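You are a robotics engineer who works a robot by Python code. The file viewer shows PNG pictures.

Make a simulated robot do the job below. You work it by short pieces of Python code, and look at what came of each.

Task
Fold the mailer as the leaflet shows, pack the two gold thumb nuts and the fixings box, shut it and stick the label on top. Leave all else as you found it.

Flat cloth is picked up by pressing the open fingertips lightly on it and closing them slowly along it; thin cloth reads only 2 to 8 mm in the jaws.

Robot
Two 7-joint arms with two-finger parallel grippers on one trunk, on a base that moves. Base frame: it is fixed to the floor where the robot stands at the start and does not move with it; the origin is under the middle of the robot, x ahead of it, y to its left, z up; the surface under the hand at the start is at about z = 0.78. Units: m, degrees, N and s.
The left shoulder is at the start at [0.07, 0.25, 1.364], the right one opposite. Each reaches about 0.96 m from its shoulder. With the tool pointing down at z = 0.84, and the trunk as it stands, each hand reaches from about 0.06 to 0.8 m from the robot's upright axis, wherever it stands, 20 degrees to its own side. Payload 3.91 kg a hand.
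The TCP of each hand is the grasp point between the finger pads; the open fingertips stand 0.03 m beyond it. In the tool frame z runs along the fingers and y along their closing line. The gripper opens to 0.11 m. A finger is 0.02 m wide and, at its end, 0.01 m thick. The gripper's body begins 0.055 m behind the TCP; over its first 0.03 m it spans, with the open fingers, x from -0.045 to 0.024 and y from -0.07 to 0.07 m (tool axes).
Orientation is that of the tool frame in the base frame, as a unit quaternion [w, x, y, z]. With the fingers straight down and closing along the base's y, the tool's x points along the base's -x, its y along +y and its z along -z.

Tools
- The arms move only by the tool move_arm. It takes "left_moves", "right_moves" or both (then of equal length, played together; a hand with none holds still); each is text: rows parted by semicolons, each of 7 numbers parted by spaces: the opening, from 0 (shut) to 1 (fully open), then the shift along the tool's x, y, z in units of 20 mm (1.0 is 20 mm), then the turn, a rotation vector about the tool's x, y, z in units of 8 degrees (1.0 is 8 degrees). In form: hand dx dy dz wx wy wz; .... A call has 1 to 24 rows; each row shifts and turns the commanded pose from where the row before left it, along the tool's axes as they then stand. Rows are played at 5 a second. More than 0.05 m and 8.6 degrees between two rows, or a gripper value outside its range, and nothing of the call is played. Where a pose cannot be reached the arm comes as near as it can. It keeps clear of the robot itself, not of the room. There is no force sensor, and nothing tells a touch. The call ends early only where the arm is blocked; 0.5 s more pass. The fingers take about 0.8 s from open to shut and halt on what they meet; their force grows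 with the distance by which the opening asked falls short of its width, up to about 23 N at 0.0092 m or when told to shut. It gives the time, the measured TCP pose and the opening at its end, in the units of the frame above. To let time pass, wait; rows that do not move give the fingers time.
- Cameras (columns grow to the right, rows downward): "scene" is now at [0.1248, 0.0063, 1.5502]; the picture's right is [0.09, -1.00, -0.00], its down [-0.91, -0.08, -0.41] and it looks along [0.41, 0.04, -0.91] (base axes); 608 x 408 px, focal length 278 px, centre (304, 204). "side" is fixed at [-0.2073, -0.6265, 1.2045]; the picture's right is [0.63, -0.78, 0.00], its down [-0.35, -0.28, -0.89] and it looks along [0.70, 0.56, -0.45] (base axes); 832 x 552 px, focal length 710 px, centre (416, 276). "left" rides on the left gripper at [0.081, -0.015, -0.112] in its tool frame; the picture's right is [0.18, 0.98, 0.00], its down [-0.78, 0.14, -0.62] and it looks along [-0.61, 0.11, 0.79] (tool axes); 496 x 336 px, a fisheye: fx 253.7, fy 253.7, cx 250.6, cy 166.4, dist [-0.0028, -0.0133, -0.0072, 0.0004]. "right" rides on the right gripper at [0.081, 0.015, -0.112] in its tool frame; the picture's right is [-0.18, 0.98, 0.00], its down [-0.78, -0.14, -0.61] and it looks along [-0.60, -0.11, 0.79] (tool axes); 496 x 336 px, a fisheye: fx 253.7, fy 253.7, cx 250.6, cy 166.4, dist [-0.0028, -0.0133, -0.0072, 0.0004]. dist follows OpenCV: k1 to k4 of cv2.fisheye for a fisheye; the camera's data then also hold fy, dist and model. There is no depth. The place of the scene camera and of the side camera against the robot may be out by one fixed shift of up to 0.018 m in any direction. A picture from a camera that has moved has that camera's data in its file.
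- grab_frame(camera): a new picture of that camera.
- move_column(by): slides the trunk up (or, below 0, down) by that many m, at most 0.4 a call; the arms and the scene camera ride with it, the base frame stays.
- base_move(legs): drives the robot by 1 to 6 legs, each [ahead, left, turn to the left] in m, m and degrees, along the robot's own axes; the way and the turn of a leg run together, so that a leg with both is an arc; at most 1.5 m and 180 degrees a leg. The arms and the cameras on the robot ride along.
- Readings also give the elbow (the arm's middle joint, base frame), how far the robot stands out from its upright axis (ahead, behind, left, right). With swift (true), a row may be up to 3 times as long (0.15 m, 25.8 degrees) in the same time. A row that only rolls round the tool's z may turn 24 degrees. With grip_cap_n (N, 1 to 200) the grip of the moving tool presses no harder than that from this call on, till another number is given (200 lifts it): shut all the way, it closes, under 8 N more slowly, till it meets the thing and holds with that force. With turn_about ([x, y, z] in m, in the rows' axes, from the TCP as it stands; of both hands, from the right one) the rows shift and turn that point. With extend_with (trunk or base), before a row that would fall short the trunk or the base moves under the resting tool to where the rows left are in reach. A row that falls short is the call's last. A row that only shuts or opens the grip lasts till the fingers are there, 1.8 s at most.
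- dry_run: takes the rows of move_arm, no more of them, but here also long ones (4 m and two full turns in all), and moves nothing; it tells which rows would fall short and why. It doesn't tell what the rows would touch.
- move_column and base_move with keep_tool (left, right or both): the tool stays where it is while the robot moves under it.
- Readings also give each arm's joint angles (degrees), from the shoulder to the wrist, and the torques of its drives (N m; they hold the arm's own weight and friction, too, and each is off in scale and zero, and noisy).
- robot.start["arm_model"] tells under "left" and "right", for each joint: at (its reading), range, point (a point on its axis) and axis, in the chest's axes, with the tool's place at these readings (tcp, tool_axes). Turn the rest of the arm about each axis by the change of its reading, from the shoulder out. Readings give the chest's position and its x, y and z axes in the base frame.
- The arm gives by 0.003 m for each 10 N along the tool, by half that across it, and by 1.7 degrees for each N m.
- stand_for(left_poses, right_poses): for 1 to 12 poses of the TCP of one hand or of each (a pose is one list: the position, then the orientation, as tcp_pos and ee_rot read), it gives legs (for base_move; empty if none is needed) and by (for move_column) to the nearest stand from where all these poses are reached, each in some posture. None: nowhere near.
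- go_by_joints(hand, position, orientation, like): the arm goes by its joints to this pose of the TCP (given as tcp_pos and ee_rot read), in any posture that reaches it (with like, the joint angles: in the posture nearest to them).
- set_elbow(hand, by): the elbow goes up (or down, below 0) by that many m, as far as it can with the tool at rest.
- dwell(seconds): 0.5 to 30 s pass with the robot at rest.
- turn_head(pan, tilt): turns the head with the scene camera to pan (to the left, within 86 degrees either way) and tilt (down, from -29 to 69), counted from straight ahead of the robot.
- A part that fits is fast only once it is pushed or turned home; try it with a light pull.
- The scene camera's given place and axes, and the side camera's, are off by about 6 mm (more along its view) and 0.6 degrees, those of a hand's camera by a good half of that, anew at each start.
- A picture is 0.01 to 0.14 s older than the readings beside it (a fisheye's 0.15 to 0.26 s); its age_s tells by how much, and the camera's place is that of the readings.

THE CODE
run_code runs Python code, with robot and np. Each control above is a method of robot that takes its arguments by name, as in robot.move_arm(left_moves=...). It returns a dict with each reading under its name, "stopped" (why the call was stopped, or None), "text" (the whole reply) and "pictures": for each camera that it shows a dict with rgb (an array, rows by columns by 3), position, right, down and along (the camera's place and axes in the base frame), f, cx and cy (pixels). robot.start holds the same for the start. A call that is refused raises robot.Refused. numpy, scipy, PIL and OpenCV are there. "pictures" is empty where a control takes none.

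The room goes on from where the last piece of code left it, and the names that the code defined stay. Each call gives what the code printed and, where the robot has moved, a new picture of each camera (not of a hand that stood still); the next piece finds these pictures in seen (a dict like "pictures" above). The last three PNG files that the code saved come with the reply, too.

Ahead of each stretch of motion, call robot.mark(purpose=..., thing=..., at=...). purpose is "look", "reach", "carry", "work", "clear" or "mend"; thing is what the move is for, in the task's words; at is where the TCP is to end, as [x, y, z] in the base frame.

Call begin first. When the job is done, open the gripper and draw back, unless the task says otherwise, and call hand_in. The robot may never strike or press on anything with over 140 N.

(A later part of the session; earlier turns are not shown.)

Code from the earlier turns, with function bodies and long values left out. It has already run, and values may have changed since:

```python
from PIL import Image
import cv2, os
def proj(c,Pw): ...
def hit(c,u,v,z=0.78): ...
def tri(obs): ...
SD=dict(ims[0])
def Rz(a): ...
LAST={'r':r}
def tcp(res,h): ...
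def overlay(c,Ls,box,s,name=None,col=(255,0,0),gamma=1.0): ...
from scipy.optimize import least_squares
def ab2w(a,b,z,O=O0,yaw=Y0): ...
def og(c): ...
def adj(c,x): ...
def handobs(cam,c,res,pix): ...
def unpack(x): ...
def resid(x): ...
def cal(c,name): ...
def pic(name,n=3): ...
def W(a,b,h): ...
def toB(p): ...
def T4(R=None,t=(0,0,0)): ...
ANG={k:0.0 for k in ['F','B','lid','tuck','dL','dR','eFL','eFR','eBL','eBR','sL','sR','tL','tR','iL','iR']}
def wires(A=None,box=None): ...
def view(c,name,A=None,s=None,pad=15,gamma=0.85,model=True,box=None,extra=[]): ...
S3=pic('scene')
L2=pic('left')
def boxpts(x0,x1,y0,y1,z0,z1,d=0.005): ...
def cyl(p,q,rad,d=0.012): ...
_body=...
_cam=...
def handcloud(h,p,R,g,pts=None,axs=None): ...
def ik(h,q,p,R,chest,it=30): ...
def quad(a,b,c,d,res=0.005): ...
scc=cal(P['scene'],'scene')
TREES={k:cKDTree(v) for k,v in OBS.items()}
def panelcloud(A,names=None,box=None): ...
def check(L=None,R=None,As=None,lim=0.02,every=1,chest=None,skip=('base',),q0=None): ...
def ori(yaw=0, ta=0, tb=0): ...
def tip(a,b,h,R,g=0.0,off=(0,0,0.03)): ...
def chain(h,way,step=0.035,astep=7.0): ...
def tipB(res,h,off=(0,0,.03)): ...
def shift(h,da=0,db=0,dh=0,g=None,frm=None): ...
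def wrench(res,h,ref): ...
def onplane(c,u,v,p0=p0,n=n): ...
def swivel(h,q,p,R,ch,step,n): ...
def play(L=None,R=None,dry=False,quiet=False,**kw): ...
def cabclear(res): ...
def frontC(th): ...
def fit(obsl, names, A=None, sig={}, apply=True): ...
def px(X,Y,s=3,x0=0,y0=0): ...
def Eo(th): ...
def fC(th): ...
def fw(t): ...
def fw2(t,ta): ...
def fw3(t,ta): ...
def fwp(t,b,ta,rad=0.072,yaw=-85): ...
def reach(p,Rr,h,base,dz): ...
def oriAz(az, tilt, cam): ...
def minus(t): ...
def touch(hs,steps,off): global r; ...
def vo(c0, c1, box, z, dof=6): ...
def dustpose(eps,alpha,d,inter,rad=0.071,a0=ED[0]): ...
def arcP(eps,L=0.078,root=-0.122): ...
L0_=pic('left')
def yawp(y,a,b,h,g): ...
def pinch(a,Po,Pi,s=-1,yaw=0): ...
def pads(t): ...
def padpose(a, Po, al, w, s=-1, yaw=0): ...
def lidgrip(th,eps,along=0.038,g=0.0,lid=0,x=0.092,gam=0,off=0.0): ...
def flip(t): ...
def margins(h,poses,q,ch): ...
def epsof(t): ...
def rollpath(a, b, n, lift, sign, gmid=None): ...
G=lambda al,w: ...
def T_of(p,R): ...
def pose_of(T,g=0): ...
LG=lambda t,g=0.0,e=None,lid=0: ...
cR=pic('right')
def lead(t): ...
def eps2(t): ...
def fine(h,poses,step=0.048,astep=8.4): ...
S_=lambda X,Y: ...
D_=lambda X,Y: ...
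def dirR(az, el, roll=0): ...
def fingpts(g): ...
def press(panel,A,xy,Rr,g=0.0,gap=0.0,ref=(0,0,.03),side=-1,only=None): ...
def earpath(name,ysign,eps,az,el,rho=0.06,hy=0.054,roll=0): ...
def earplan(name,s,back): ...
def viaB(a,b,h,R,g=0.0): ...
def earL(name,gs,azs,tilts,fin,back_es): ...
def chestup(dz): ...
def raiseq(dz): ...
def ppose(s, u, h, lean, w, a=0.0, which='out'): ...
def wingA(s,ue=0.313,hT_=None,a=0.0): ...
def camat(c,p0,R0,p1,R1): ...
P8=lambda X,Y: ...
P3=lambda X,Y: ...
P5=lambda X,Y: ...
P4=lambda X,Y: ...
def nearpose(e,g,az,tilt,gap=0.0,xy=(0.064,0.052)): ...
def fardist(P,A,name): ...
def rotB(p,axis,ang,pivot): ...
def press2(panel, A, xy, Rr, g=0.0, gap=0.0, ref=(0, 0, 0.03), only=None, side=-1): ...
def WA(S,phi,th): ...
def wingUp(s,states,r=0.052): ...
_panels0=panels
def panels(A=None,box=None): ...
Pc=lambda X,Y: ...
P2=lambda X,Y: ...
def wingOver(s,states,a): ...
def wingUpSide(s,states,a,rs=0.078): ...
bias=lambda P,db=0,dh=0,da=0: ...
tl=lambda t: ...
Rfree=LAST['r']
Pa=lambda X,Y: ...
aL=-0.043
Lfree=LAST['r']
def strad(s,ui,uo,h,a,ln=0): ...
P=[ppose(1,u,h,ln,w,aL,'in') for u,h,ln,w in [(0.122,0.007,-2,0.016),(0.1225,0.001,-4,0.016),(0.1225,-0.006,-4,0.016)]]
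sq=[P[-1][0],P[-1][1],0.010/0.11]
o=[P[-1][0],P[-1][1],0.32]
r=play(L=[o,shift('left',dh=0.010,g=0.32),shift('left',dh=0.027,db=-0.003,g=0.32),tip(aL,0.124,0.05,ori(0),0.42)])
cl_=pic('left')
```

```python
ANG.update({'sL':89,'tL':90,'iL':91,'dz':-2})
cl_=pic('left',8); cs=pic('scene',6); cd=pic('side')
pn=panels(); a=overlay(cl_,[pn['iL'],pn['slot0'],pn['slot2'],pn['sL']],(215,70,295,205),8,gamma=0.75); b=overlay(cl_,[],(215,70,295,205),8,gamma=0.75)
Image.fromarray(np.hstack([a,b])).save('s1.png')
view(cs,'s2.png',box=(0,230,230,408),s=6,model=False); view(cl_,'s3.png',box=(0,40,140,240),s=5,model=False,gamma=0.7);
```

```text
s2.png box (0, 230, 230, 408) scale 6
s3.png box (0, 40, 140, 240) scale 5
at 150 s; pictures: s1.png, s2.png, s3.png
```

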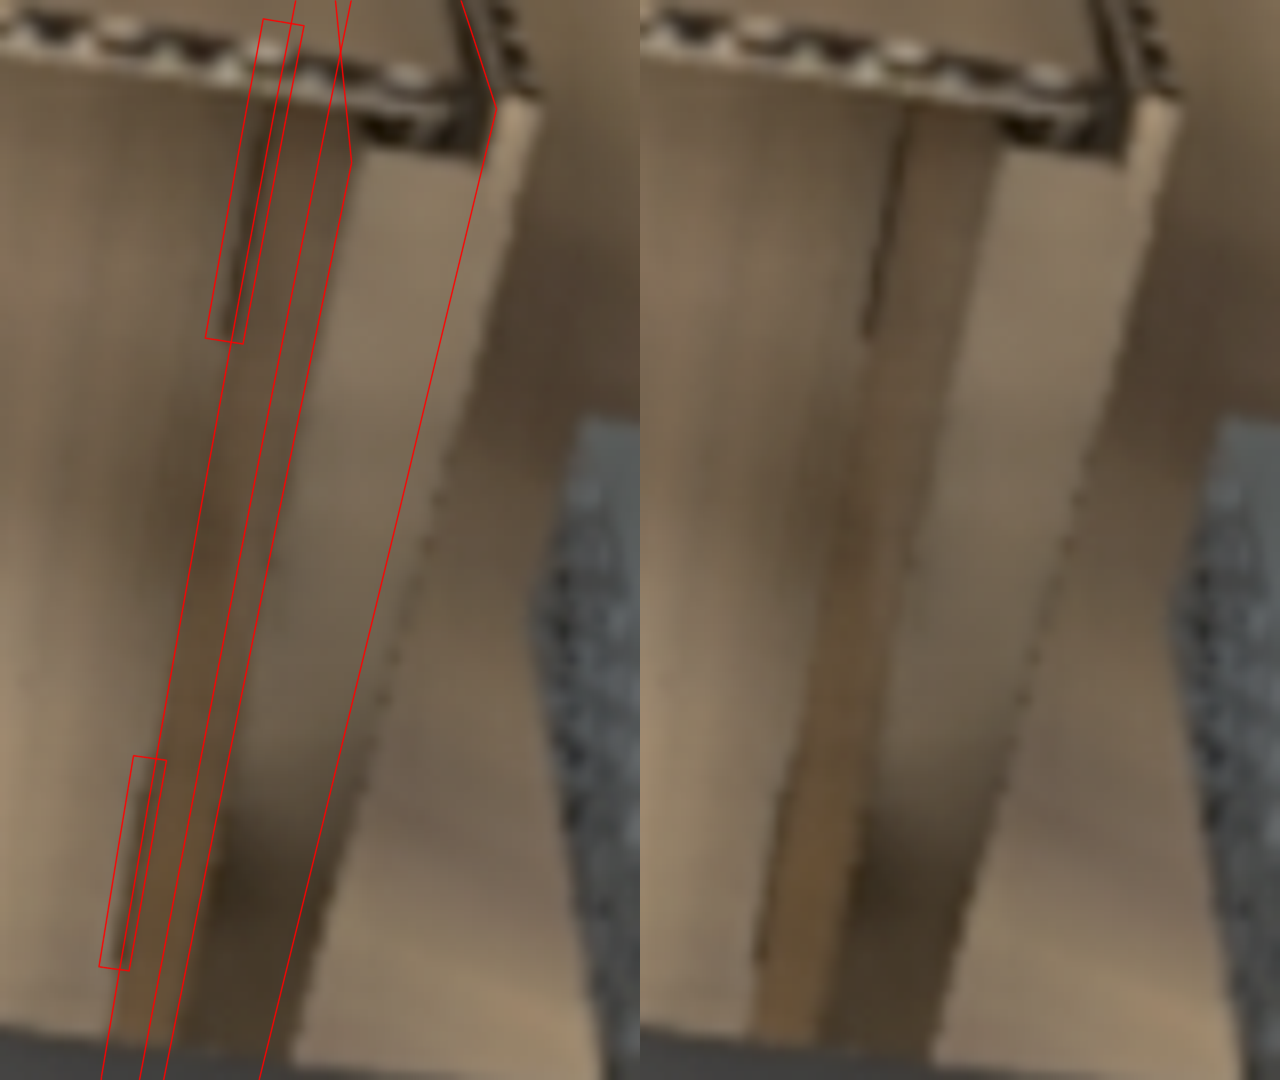

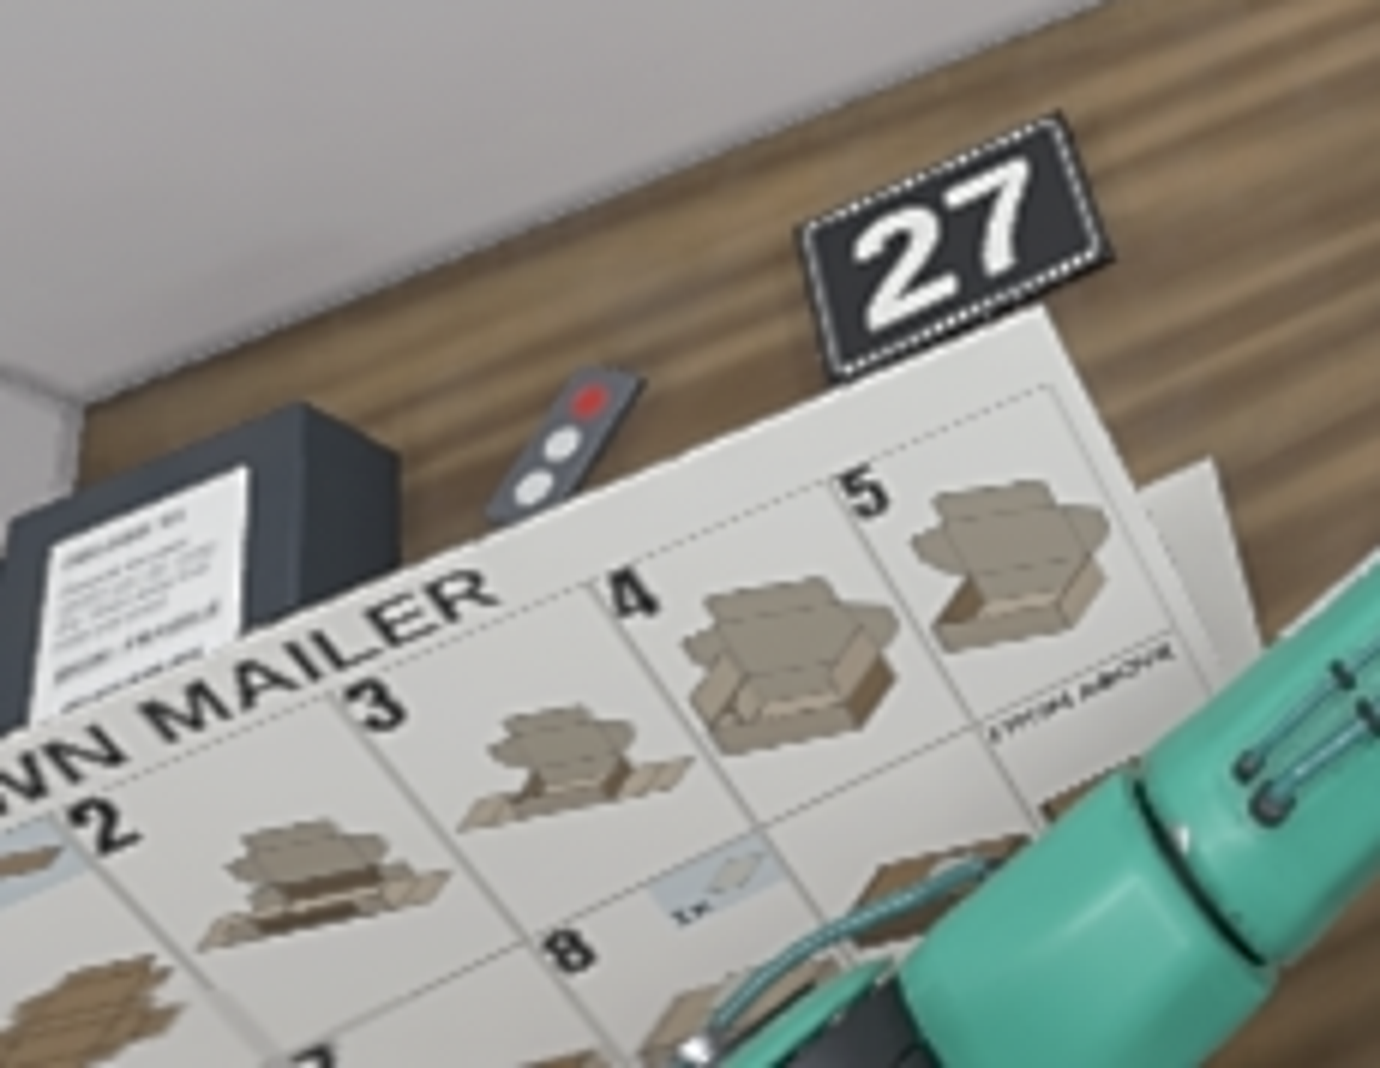

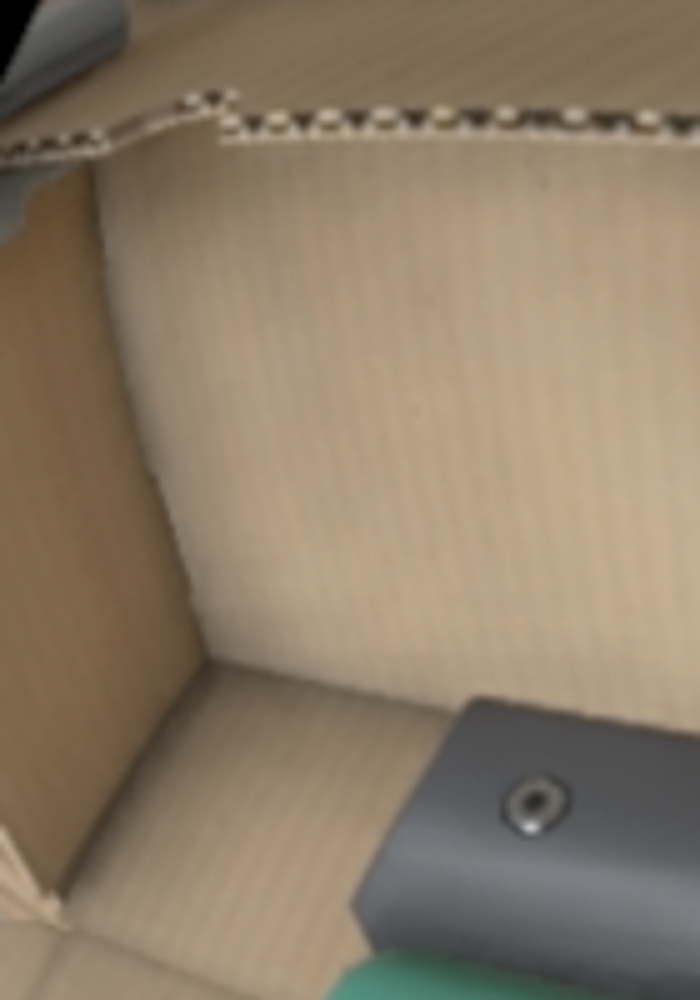

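```python
ANG['dz']=0
names=['S1','SD','S2','sc','SD2','S3','L2','R2','sdc','scc','c0','R1c','cR','cL','cS','cD','R0_','L0_','R1_','L1_']
tiles=[]
for n in names:
    c=globals()[n]; uv=proj(c,[0.93,0.33,0.79]); H,Wd=c['rgb'].shape[:2]
    vis=0<uv[0]<Wd and 0<uv[1]<H
    print(n,c['rgb'].shape,np.round(c['position'],3),uv.round(0),vis)
    if vis and Wd!=832:
        im=np.pad(c['rgb'],((60,60),(60,60),(0,0))); u,v=uv.astype(int)+60
        t=np.array(Image.fromarray(im[v-45:v+55,u-55:u+55]).resize((440,400),Image.BICUBIC)); cv2.putText(t,n,(5,25),0,0.9,(255,0,0),2); tiles.append(t)
while len(tiles)%3: tiles.append(np.zeros_like(tiles[0]))
Image.fromarray(np.vstack([np.hstack(tiles[i:i+3]) for i in range(0,len(tiles),3)])).save('s1.png')
```

```text
S1 (408, 608, 3) [ 0.125 -0.069  1.581] [ -8. 333.] False
SD (552, 832, 3) [-0.207 -0.626  1.204] [401. 138.] True
S2 (408, 608, 3) [ 0.123 -0.07   1.58 ] [ -8. 333.] False
sc (408, 608, 3) [0.125 0.006 1.55 ] [236.  84.] True
SD2 (552, 832, 3) [-0.207 -0.626  1.204] [401. 138.] True
S3 (408, 608, 3) [ 0.118 -0.123  1.576] [ 29. 273.] True
L2 (336, 496, 3) [0.41  0.062 1.069] [379. 258.] True
R2 (336, 496, 3) [ 0.277 -0.286  1.108] [-10000.    -98.] False
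sdc (552, 832, 3) [-0.21  -0.615  1.215] [409. 140.] True
scc (408, 608, 3) [0.117 0.007 1.557] [242.  86.] True
c0 (408, 608, 3) [0.125 0.006 1.55 ] [236.  84.] True
R1c (336, 496, 3) [ 0.325 -0.147  1.109] [-10000.   -101.] False
cR (336, 496, 3) [ 0.573 -0.609  1.056] [255.   7.] True
cL (336, 496, 3) [ 0.372 -0.214  0.93 ] [-10000.    211.] False
cS (408, 608, 3) [ 0.196 -0.156  1.488] [ -9. 286.] False
cD (552, 832, 3) [-0.21  -0.615  1.215] [409. 140.] True
R0_ (336, 496, 3) [ 0.631 -0.446  0.925] [522. 250.] False
L0_ (336, 496, 3) [ 0.294 -0.04   0.851] [-10000.    167.] False
R1_ (336, 496, 3) [ 0.633 -0.453  0.922] [519. 240.] False
L1_ (336, 496, 3) [ 0.295 -0.04   0.851] [-10000.    166.] False
at 150 s; pictures: s1.png
```

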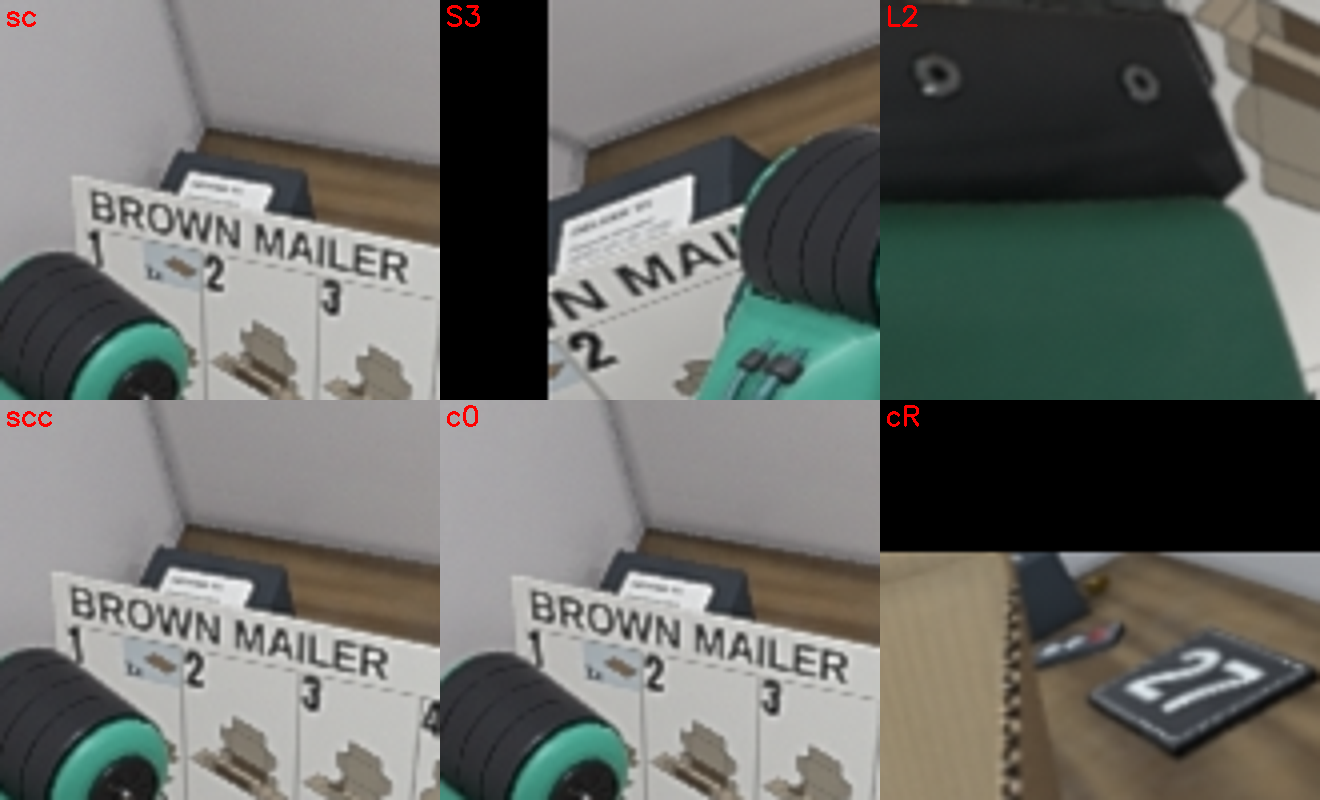

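```python
view(cR,'s1.png',box=(225,0,300,50),s=16,model=False,gamma=0.7); view(cs,'s2.png',box=(0,280,90,365),s=13,model=False,gamma=0.8); view(scc,'s3.png',box=(210,70,280,115),s=18,model=False,gamma=0.8)
print(cs['position'])
```

```text
s1.png box (225, 0, 300, 50) scale 16
s2.png box (0, 280, 90, 365) scale 13
s3.png box (210, 70, 280, 115) scale 18
[ 0.19689597 -0.15818083  1.63805883]
at 150 s; pictures: s1.png, s2.png, s3.png
```

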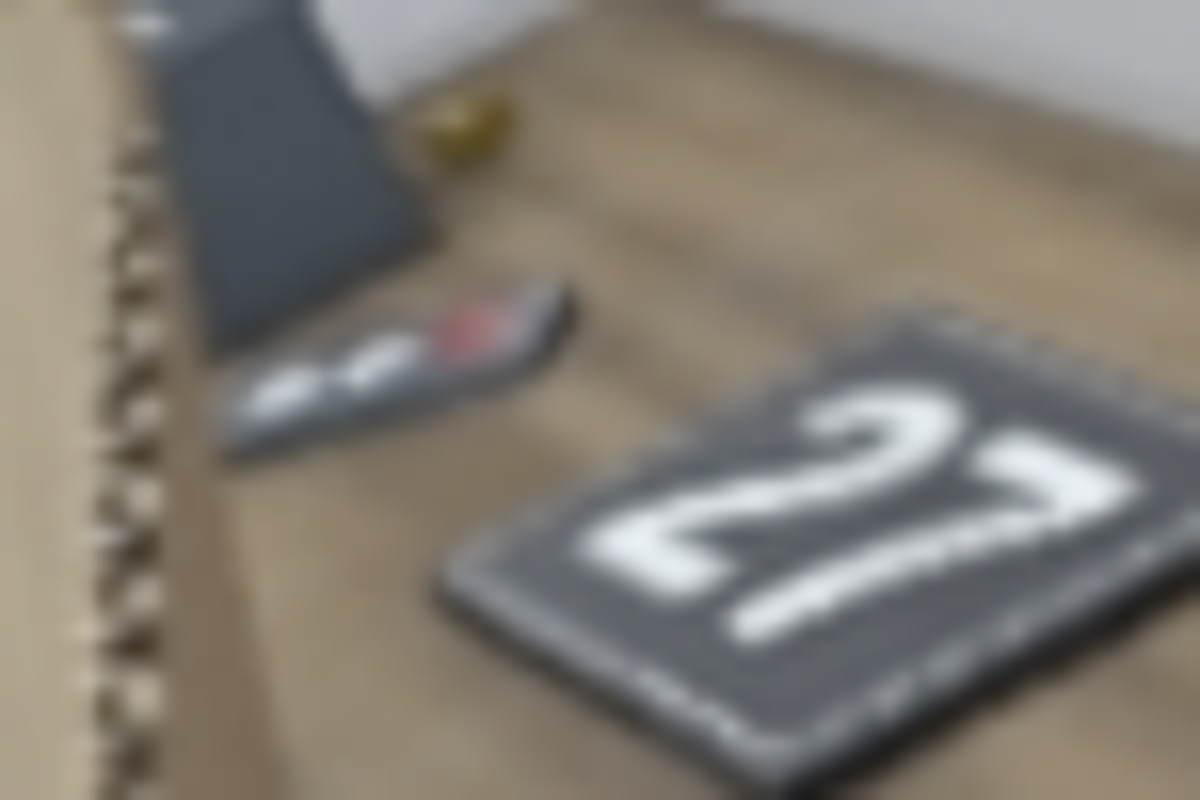

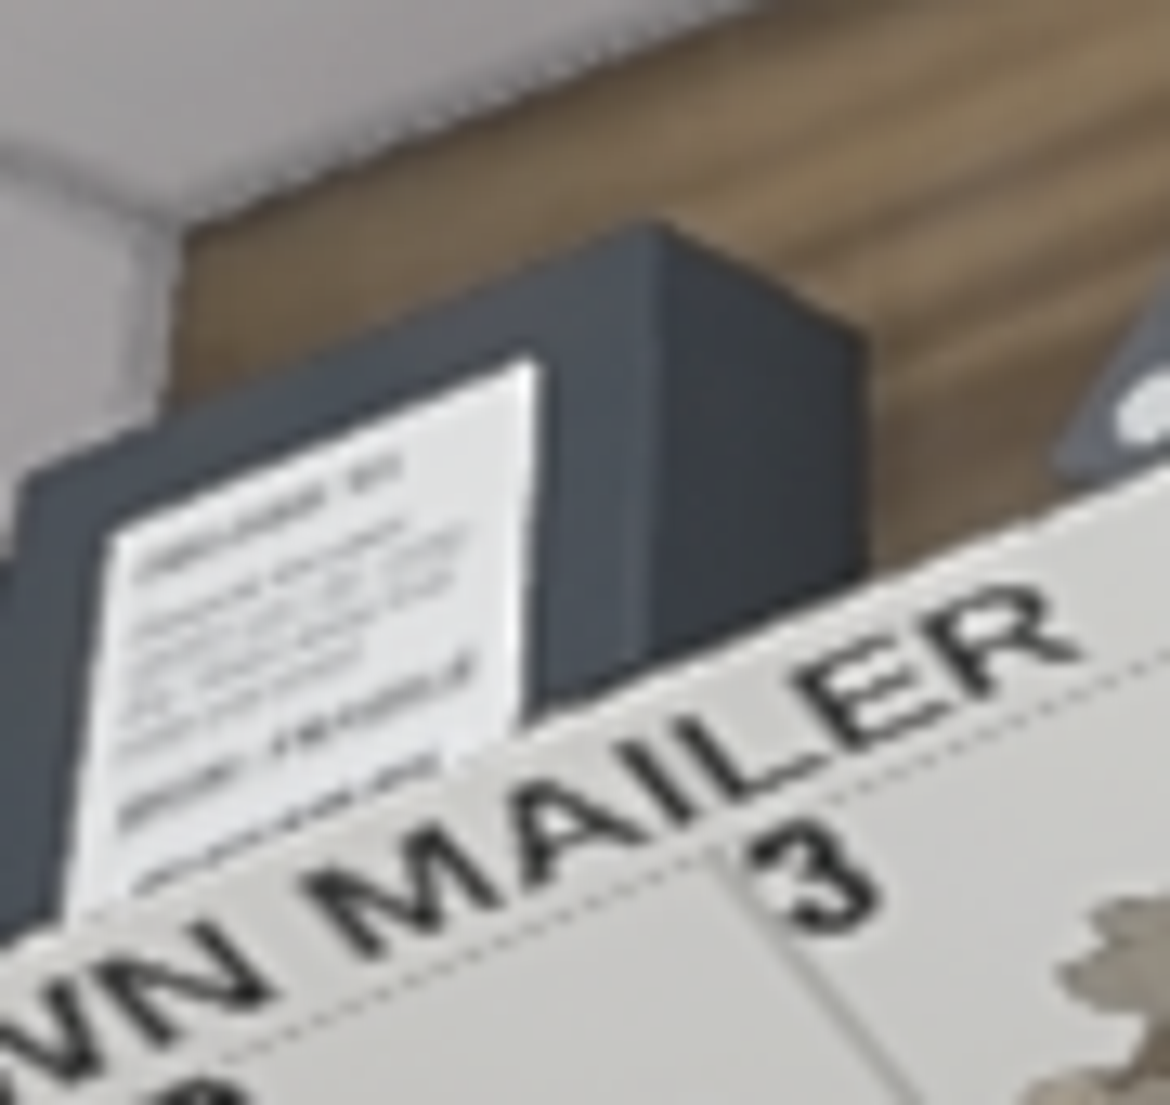

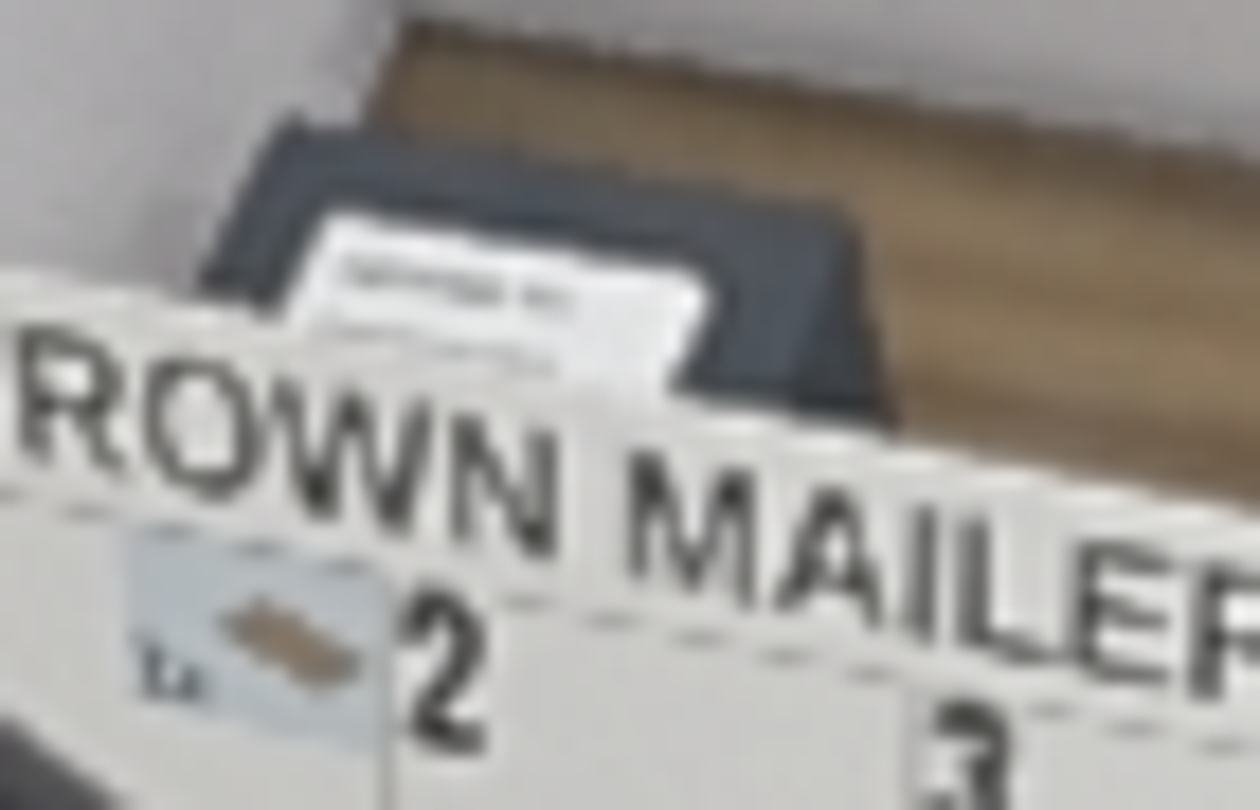

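```python
A13=lambda X,Y: px(X,Y,13,0,280); B18=lambda X,Y: px(X,Y,18,210,70); C16=lambda X,Y: px(X,Y,16,225,0)
for nm,u1,u2 in [('top back right',(655,218),(850,208)),('top back left',(25,480),(285,118)),('label back right',(540,352),(712,272)),('label back left',(108,537),(332,212))]:
    print(nm,tri([(cs,*A13(*u1)),(scc,*B18(*u2))]))
print('bottom back right',hit(cs,*A13(868,335),z=0.78).round(3), hit(cR,*C16(440,245),z=0.78).round(3),' bottom front right',hit(cR,*C16(210,360),z=0.78).round(3))
print('table corner',hit(cs,*A13(187,240),z=0.78).round(3),hit(scc,*B18(408,25),z=0.78).round(3),hit(cR,*C16(600,-5),z=0.78).round(3))
print('nut2',hit(cR,*C16(470,130),z=0.79).round(3), 'remote red',hit(cR,*C16(475,332),z=0.792).round(3),hit(cs,*px(588,402,6,0,230),z=0.792).round(3))
print('27 corner',hit(cR,*C16(440,580),z=0.787).round(3),hit(cs,*px(830,378,6,0,230),z=0.787).round(3))
print(LAST['r']['text'])
```

```text
top back right (array([0.88218977, 0.25121118, 0.85564033]), [0.002103579529560202, 0.0021035795295599523])
top back left (array([0.89307113, 0.36396051, 0.85783206]), [0.0020042270640113565, 0.002004227064011272])
label back right (array([0.86171899, 0.27410891, 0.85674315]), [0.00217798946600472, 0.0021779894660046628])
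label back left (array([0.86580446, 0.34791851, 0.86109077]), [0.0019275063314076208, 0.0019275063314077208])
bottom back right [0.883 0.251 0.78 ] [0.887 0.282 0.78 ]  bottom front right [0.829 0.295 0.78 ]
table corner [1.006 0.381 0.78 ] [1.013 0.385 0.78 ] [1.008 0.415 0.78 ]
nut2 [0.922 0.322 0.79 ] remote red [0.848 0.176 0.792] [0.848 0.163 0.792]
27 corner [0.785 0.076 0.787] [0.791 0.059 0.787]
time: 149.9
left_tcp_pos: [0.4144, -0.3046, 0.8627]
left_ee_rot: [0.002, -0.1, 0.995, -0.002]
left_grip_width: 0.0461
left_joint angles: [22.7, -0.8, -68.8, 82.9, 20.5, -91.8, 94.3]
left_joint torques: [12.81, -9.63, 3.42, 7.53, 0.08, -0.04, 0.0]
left_elbow: [0.3573, 0.0649, 1.059]
right_tcp_pos: [0.4078, -0.4984, 0.8566]
right_ee_rot: [-0.001, 0.774, -0.633, 0.003]
right_grip_width: 0.0027
right_joint angles: [37.1, 54.5, -82.4, 101.9, 49.7, -62.7, -60.8]
right_joint torques: [13.84, 10.74, 10.37, 4.34, 0.4, -0.13, -0.15]
right_elbow: [0.1497, -0.6969, 1.2274]
left joints allow a turn about the tool's z of: [300.0, -70.0]
trunk travel left (down, up): [-0.861, 0.079]
robot x, y, heading: [0.0781, -0.0927, -14.7]
stands out: [0.484, 0.29, 0.312, 0.643]
chest position: [0.0808, -0.0961, 1.4254]
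chest axes: [[0.9664, -0.2572, -0.0027], [0.2572, 0.9664, 0.0018], [0.0022, -0.0025, 1.0]]
head pan, tilt: [-21.9, 49.9]
at 150 s; pictures: none, as the robot has not moved
```

```python
cd=pic('side',6); cr=pic('right',6); cs=pic('scene',6)
view(cd,'s1.png',box=(268,240,348,298),s=14,model=False,gamma=0.8); view(cs,'s2.png',box=(310,185,400,240),s=13,model=False,gamma=0.8); view(cr,'s3.png',box=(0,10,70,80),s=12,model=False,gamma=0.8)
print(proj(SD,[0.37,0.04,0.79]),proj(scc,[0.37,0.04,0.79]),proj(S3,[0.37,0.04,0.79]),proj(L2,[0.37,0.04,0.79]),proj(L0_,[0.37,0.04,0.79]))
for n in ['S1','S3','scc','cS','cR','R0_','R1_','R2','R1c']: print(n,proj(globals()[n],[0.66,-0.59,0.79]).round(0))
```

```text
s1.png box (268, 240, 348, 298) scale 14
s2.png box (310, 185, 400, 240) scale 13
s3.png box (0, 10, 70, 80) scale 12
[300.23517466 262.87569888] [302.89259754 234.16471398] [187.8526754  381.21954093] [224.50360897 -33.10675183] [-10000.             26.33223493]
S1 [301. 212.]
S3 [320. 195.]
scc [508. 167.]
cS [328. 195.]
cR [424. 252.]
R0_ [42. 58.]
R1_ [34. 61.]
R2 [503.  76.]
R1c [455. 186.]
at 150 s; pictures: s1.png, s2.png, s3.png
```

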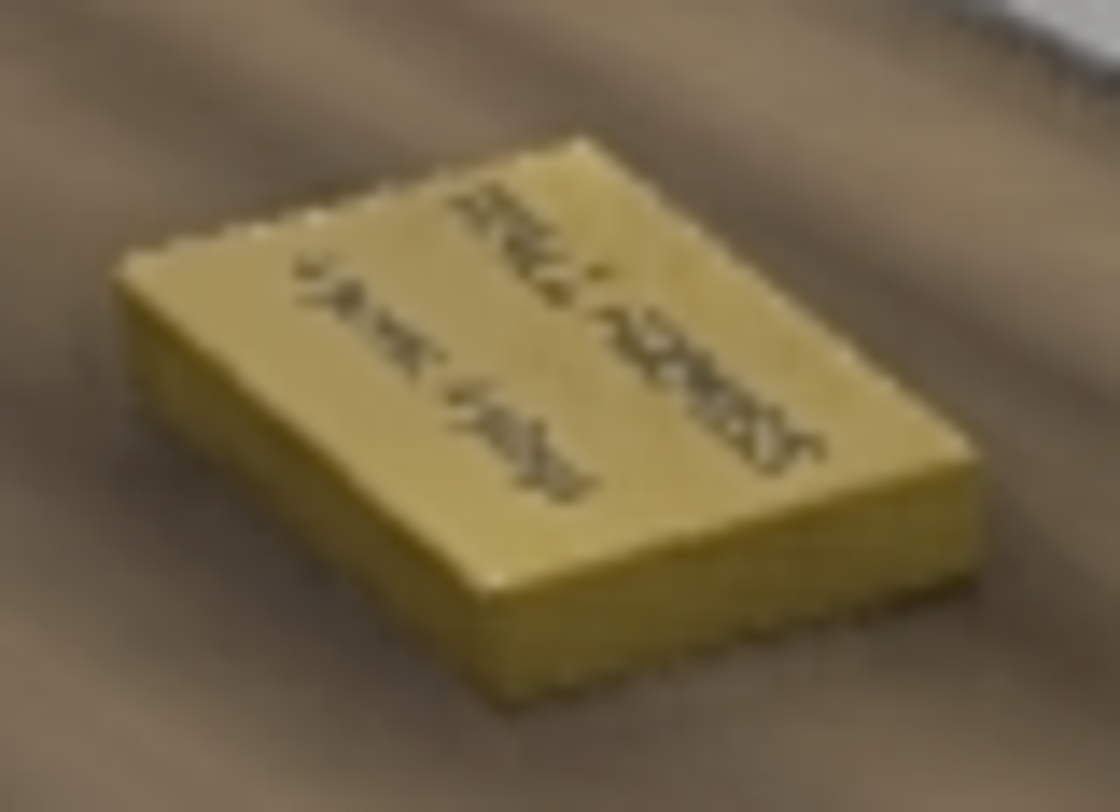

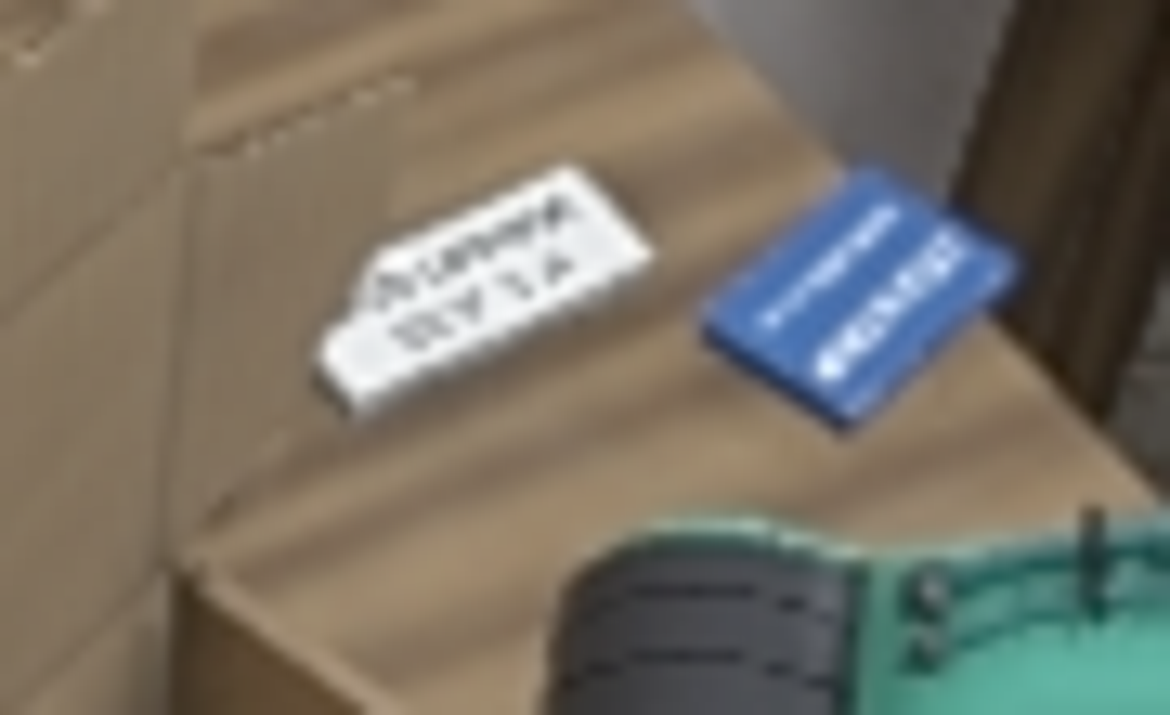

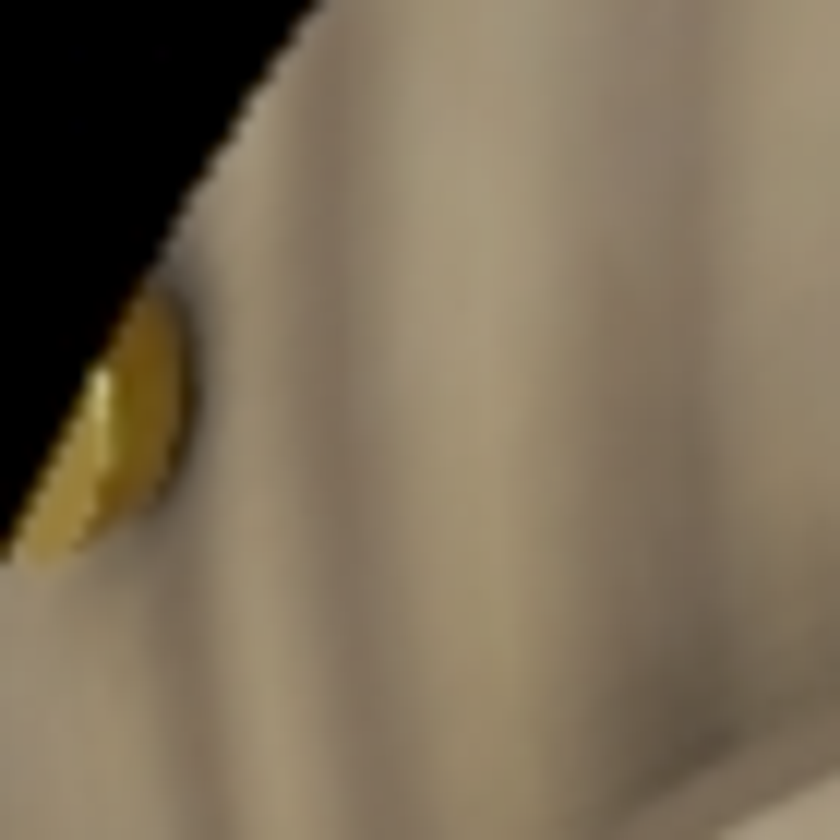

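```python
import inspect
from PIL import Image
cs=pic('scene',4); cd=pic('side',4)
Image.fromarray(cs['rgb'].astype(np.uint8)).resize((608*2,408*2),Image.LANCZOS).save('s.png')
Image.fromarray(cd['rgb'].astype(np.uint8)).resize((832*2,552*2),Image.LANCZOS).save('d.png')
```

```text
at 150 s; pictures: s.png, d.png
```

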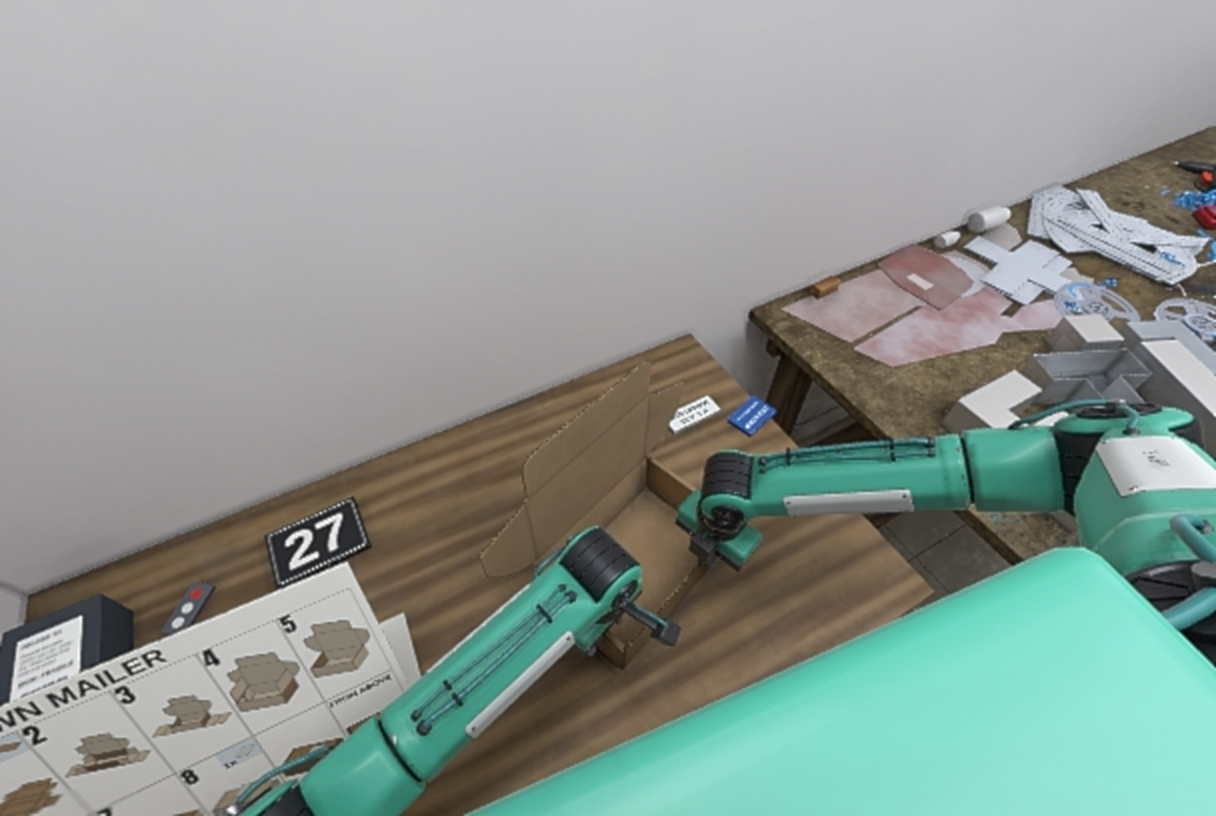

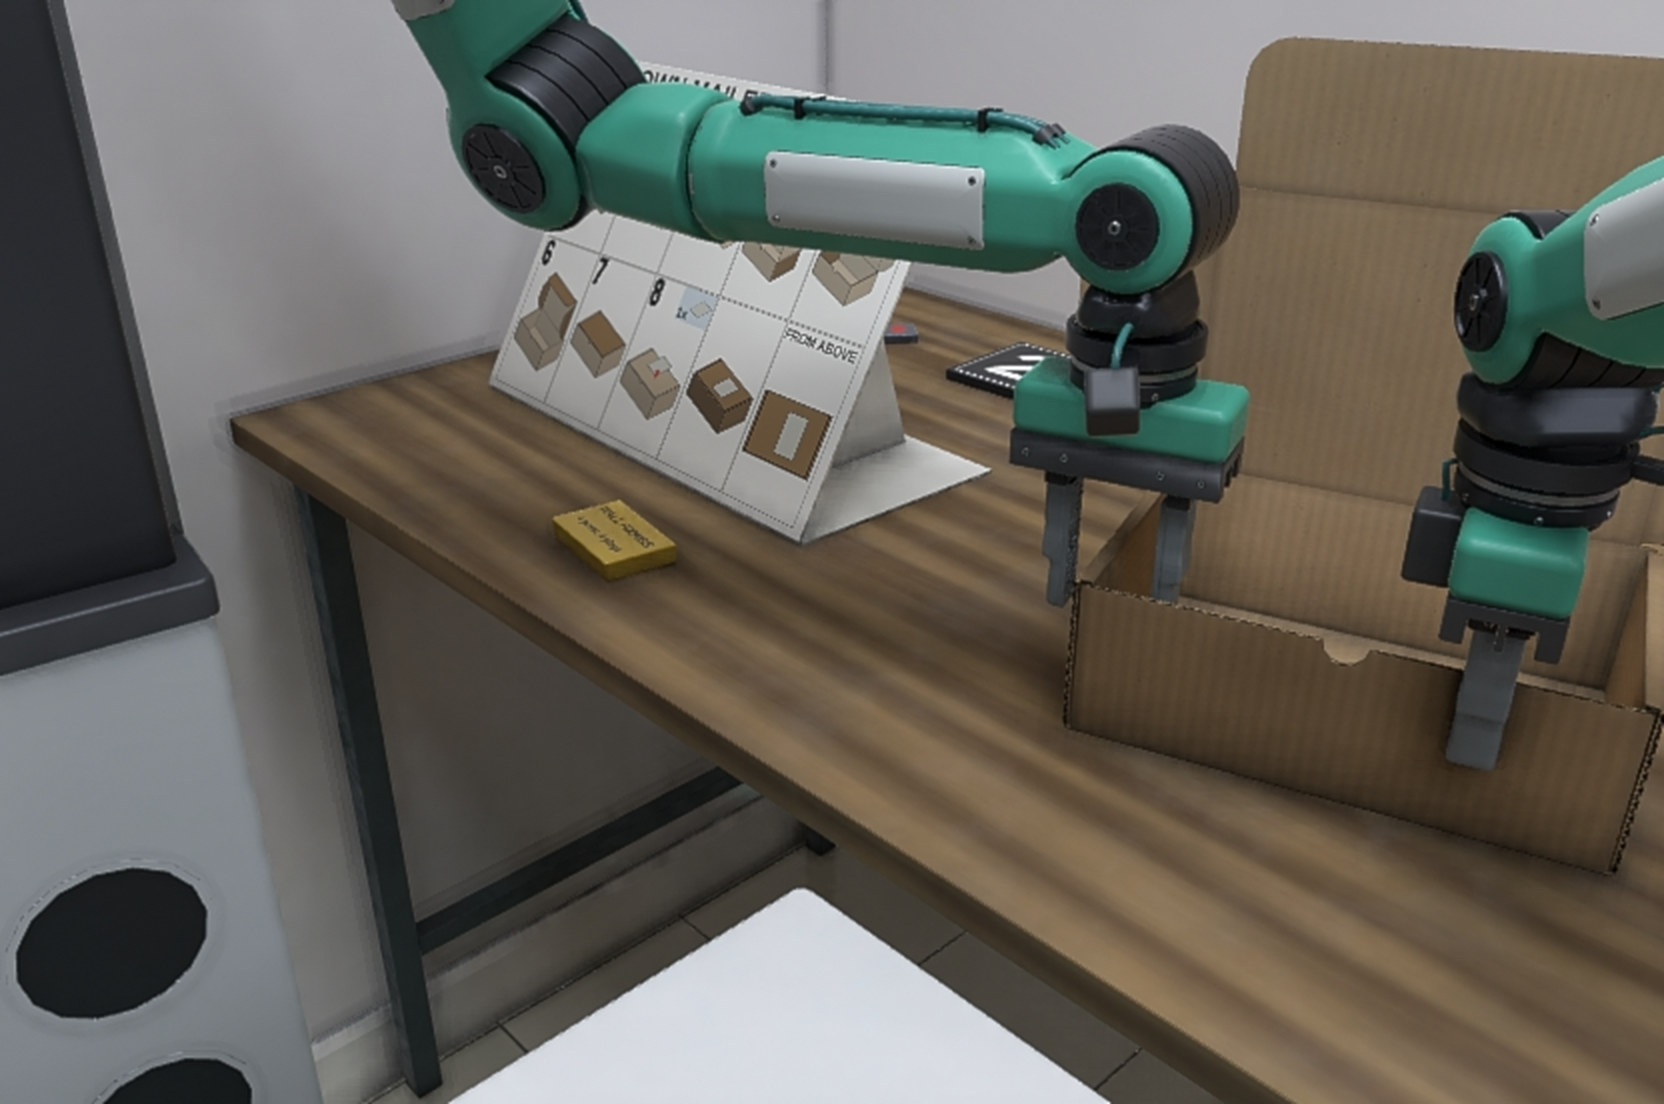

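```python
P14=lambda X,Y: px(X,Y,14,268,240)
top=[(115,272),(583,137),(985,458),(485,597)]; bot={3:(505,710),2:(980,580)}
def ycorners(x):
    cx,cy,yw,L,Wd,H=x
    Rr=Rz(yw)
    T=[np.array([cx,cy,0.780+H])+Rr.apply([sx*Wd/2,sy*L/2,0]) for sx,sy in ((-1,1),(1,1),(1,-1),(-1,-1))]
    return np.array(T)
def f(x):
    T=ycorners(x); o=[]
    for i in range(4): o+=list(proj(cd,T[i])-P14(*top[i]))
    for i in bot: o+=list(proj(cd,T[i]-[0,0,x[5]])-P14(*bot[i]))
    return np.array(o)
so=least_squares(f,[0.37,0.03,-10,0.085,0.06,0.013]); print(so.x.round(4),so.fun.round(1))
YB=so.x.copy()
T=ycorners(YB); overlay(cd,[np.r_[T,T[:1]],np.r_[T,T[:1]]-[0,0,YB[5]]],(268,240,348,300),14,'y.png')
print(TREES.keys()); print(LAST['r']['text'])
```

```text
[ 3.67700e-01  4.45000e-02 -1.72625e+01  8.49000e-02  5.10000e-02
  1.25000e-02] [-0.1 -0.5 -0.   0.6 -0.4  0.   0.4 -0.1 -0.4  0.3  0.4 -0.3]
dict_keys(['leaflet', 'cabinet', 'wall', 'yellow'])
time: 149.9
left_tcp_pos: [0.4144, -0.3046, 0.8627]
left_ee_rot: [0.002, -0.1, 0.995, -0.002]
left_grip_width: 0.0461
left_joint angles: [22.7, -0.8, -68.8, 82.9, 20.5, -91.8, 94.3]
left_joint torques: [12.81, -9.63, 3.42, 7.53, 0.08, -0.04, 0.0]
left_elbow: [0.3573, 0.0649, 1.059]
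right_tcp_pos: [0.4078, -0.4984, 0.8566]
right_ee_rot: [-0.001, 0.774, -0.633, 0.003]
right_grip_width: 0.0027
right_joint angles: [37.1, 54.5, -82.4, 101.9, 49.7, -62.7, -60.8]
right_joint torques: [13.84, 10.74, 10.37, 4.34, 0.4, -0.13, -0.15]
right_elbow: [0.1497, -0.6969, 1.2274]
left joints allow a turn about the tool's z of: [300.0, -70.0]
trunk travel left (down, up): [-0.861, 0.079]
robot x, y, heading: [0.0781, -0.0927, -14.7]
stands out: [0.484, 0.29, 0.312, 0.643]
chest position: [0.0808, -0.0961, 1.4254]
chest axes: [[0.9664, -0.2572, -0.0027], [0.2572, 0.9664, 0.0018], [0.0022, -0.0025, 1.0]]
head pan, tilt: [-21.9, 49.9]
at 150 s; pictures: y.png
```

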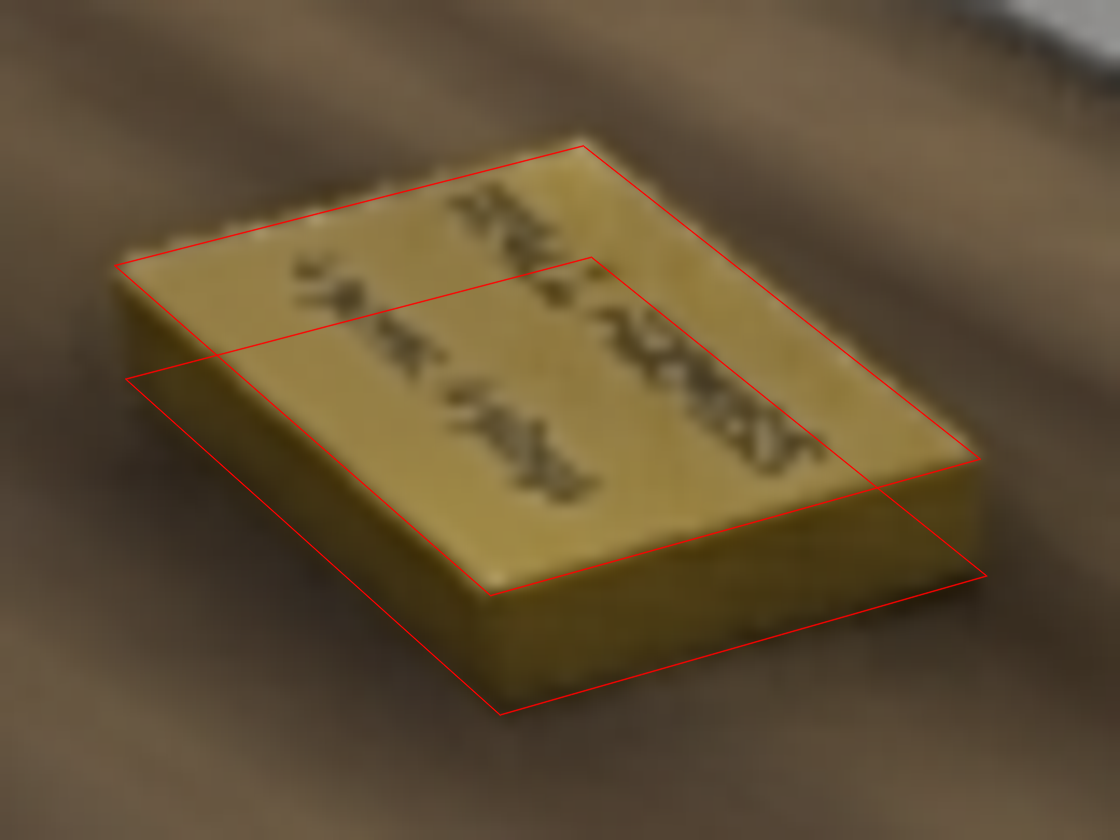

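```python
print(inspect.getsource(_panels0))
print(_body['left'].min(0),_body['left'].max(0),_cam['left'].min(0),_cam['left'].max(0))
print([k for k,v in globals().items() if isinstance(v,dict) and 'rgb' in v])
view(cd,'d.png',A={'dz':-1.5},box=(480,0,832,460),s=3)
view(cs,'s.png',A={'dz':-1.5},box=(220,160,420,350),s=6)
```

```text
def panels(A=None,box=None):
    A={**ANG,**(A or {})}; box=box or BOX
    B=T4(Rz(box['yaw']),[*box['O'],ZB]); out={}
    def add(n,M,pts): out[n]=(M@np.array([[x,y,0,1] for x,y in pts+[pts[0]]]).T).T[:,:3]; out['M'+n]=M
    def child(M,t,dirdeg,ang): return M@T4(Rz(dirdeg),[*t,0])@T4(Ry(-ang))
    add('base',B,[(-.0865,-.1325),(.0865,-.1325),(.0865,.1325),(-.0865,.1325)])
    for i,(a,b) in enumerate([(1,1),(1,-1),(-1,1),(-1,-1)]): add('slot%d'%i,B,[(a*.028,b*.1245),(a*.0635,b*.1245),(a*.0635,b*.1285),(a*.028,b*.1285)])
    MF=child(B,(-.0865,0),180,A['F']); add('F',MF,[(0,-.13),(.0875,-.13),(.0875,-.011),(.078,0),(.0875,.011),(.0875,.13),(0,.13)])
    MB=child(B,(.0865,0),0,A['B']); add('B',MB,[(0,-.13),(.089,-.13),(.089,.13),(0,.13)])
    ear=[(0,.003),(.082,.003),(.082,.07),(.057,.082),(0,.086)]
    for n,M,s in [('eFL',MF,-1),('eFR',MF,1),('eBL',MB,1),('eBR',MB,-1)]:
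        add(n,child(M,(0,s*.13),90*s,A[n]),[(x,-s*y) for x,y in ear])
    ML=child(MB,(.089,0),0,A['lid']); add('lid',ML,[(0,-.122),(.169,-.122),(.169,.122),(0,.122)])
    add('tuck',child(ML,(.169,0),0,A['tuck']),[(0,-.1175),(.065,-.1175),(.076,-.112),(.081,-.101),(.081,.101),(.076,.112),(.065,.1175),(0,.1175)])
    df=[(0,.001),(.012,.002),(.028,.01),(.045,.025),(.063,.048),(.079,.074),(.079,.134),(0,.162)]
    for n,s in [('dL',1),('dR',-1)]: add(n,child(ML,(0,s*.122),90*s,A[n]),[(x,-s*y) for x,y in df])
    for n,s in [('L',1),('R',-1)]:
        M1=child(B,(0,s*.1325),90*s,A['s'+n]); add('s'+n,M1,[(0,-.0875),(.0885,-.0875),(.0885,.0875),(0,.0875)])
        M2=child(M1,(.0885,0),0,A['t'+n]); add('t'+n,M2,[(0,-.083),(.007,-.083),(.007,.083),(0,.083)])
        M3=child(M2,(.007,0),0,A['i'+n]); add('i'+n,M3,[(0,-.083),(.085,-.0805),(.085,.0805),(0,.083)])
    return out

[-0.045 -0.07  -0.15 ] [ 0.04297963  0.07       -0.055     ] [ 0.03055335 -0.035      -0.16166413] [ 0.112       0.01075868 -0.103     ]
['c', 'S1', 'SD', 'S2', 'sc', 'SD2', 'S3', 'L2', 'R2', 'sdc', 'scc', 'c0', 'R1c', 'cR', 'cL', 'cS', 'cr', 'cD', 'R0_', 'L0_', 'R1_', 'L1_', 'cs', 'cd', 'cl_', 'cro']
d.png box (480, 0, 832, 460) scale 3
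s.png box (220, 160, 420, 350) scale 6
at 150 s; pictures: d.png, s.png
```

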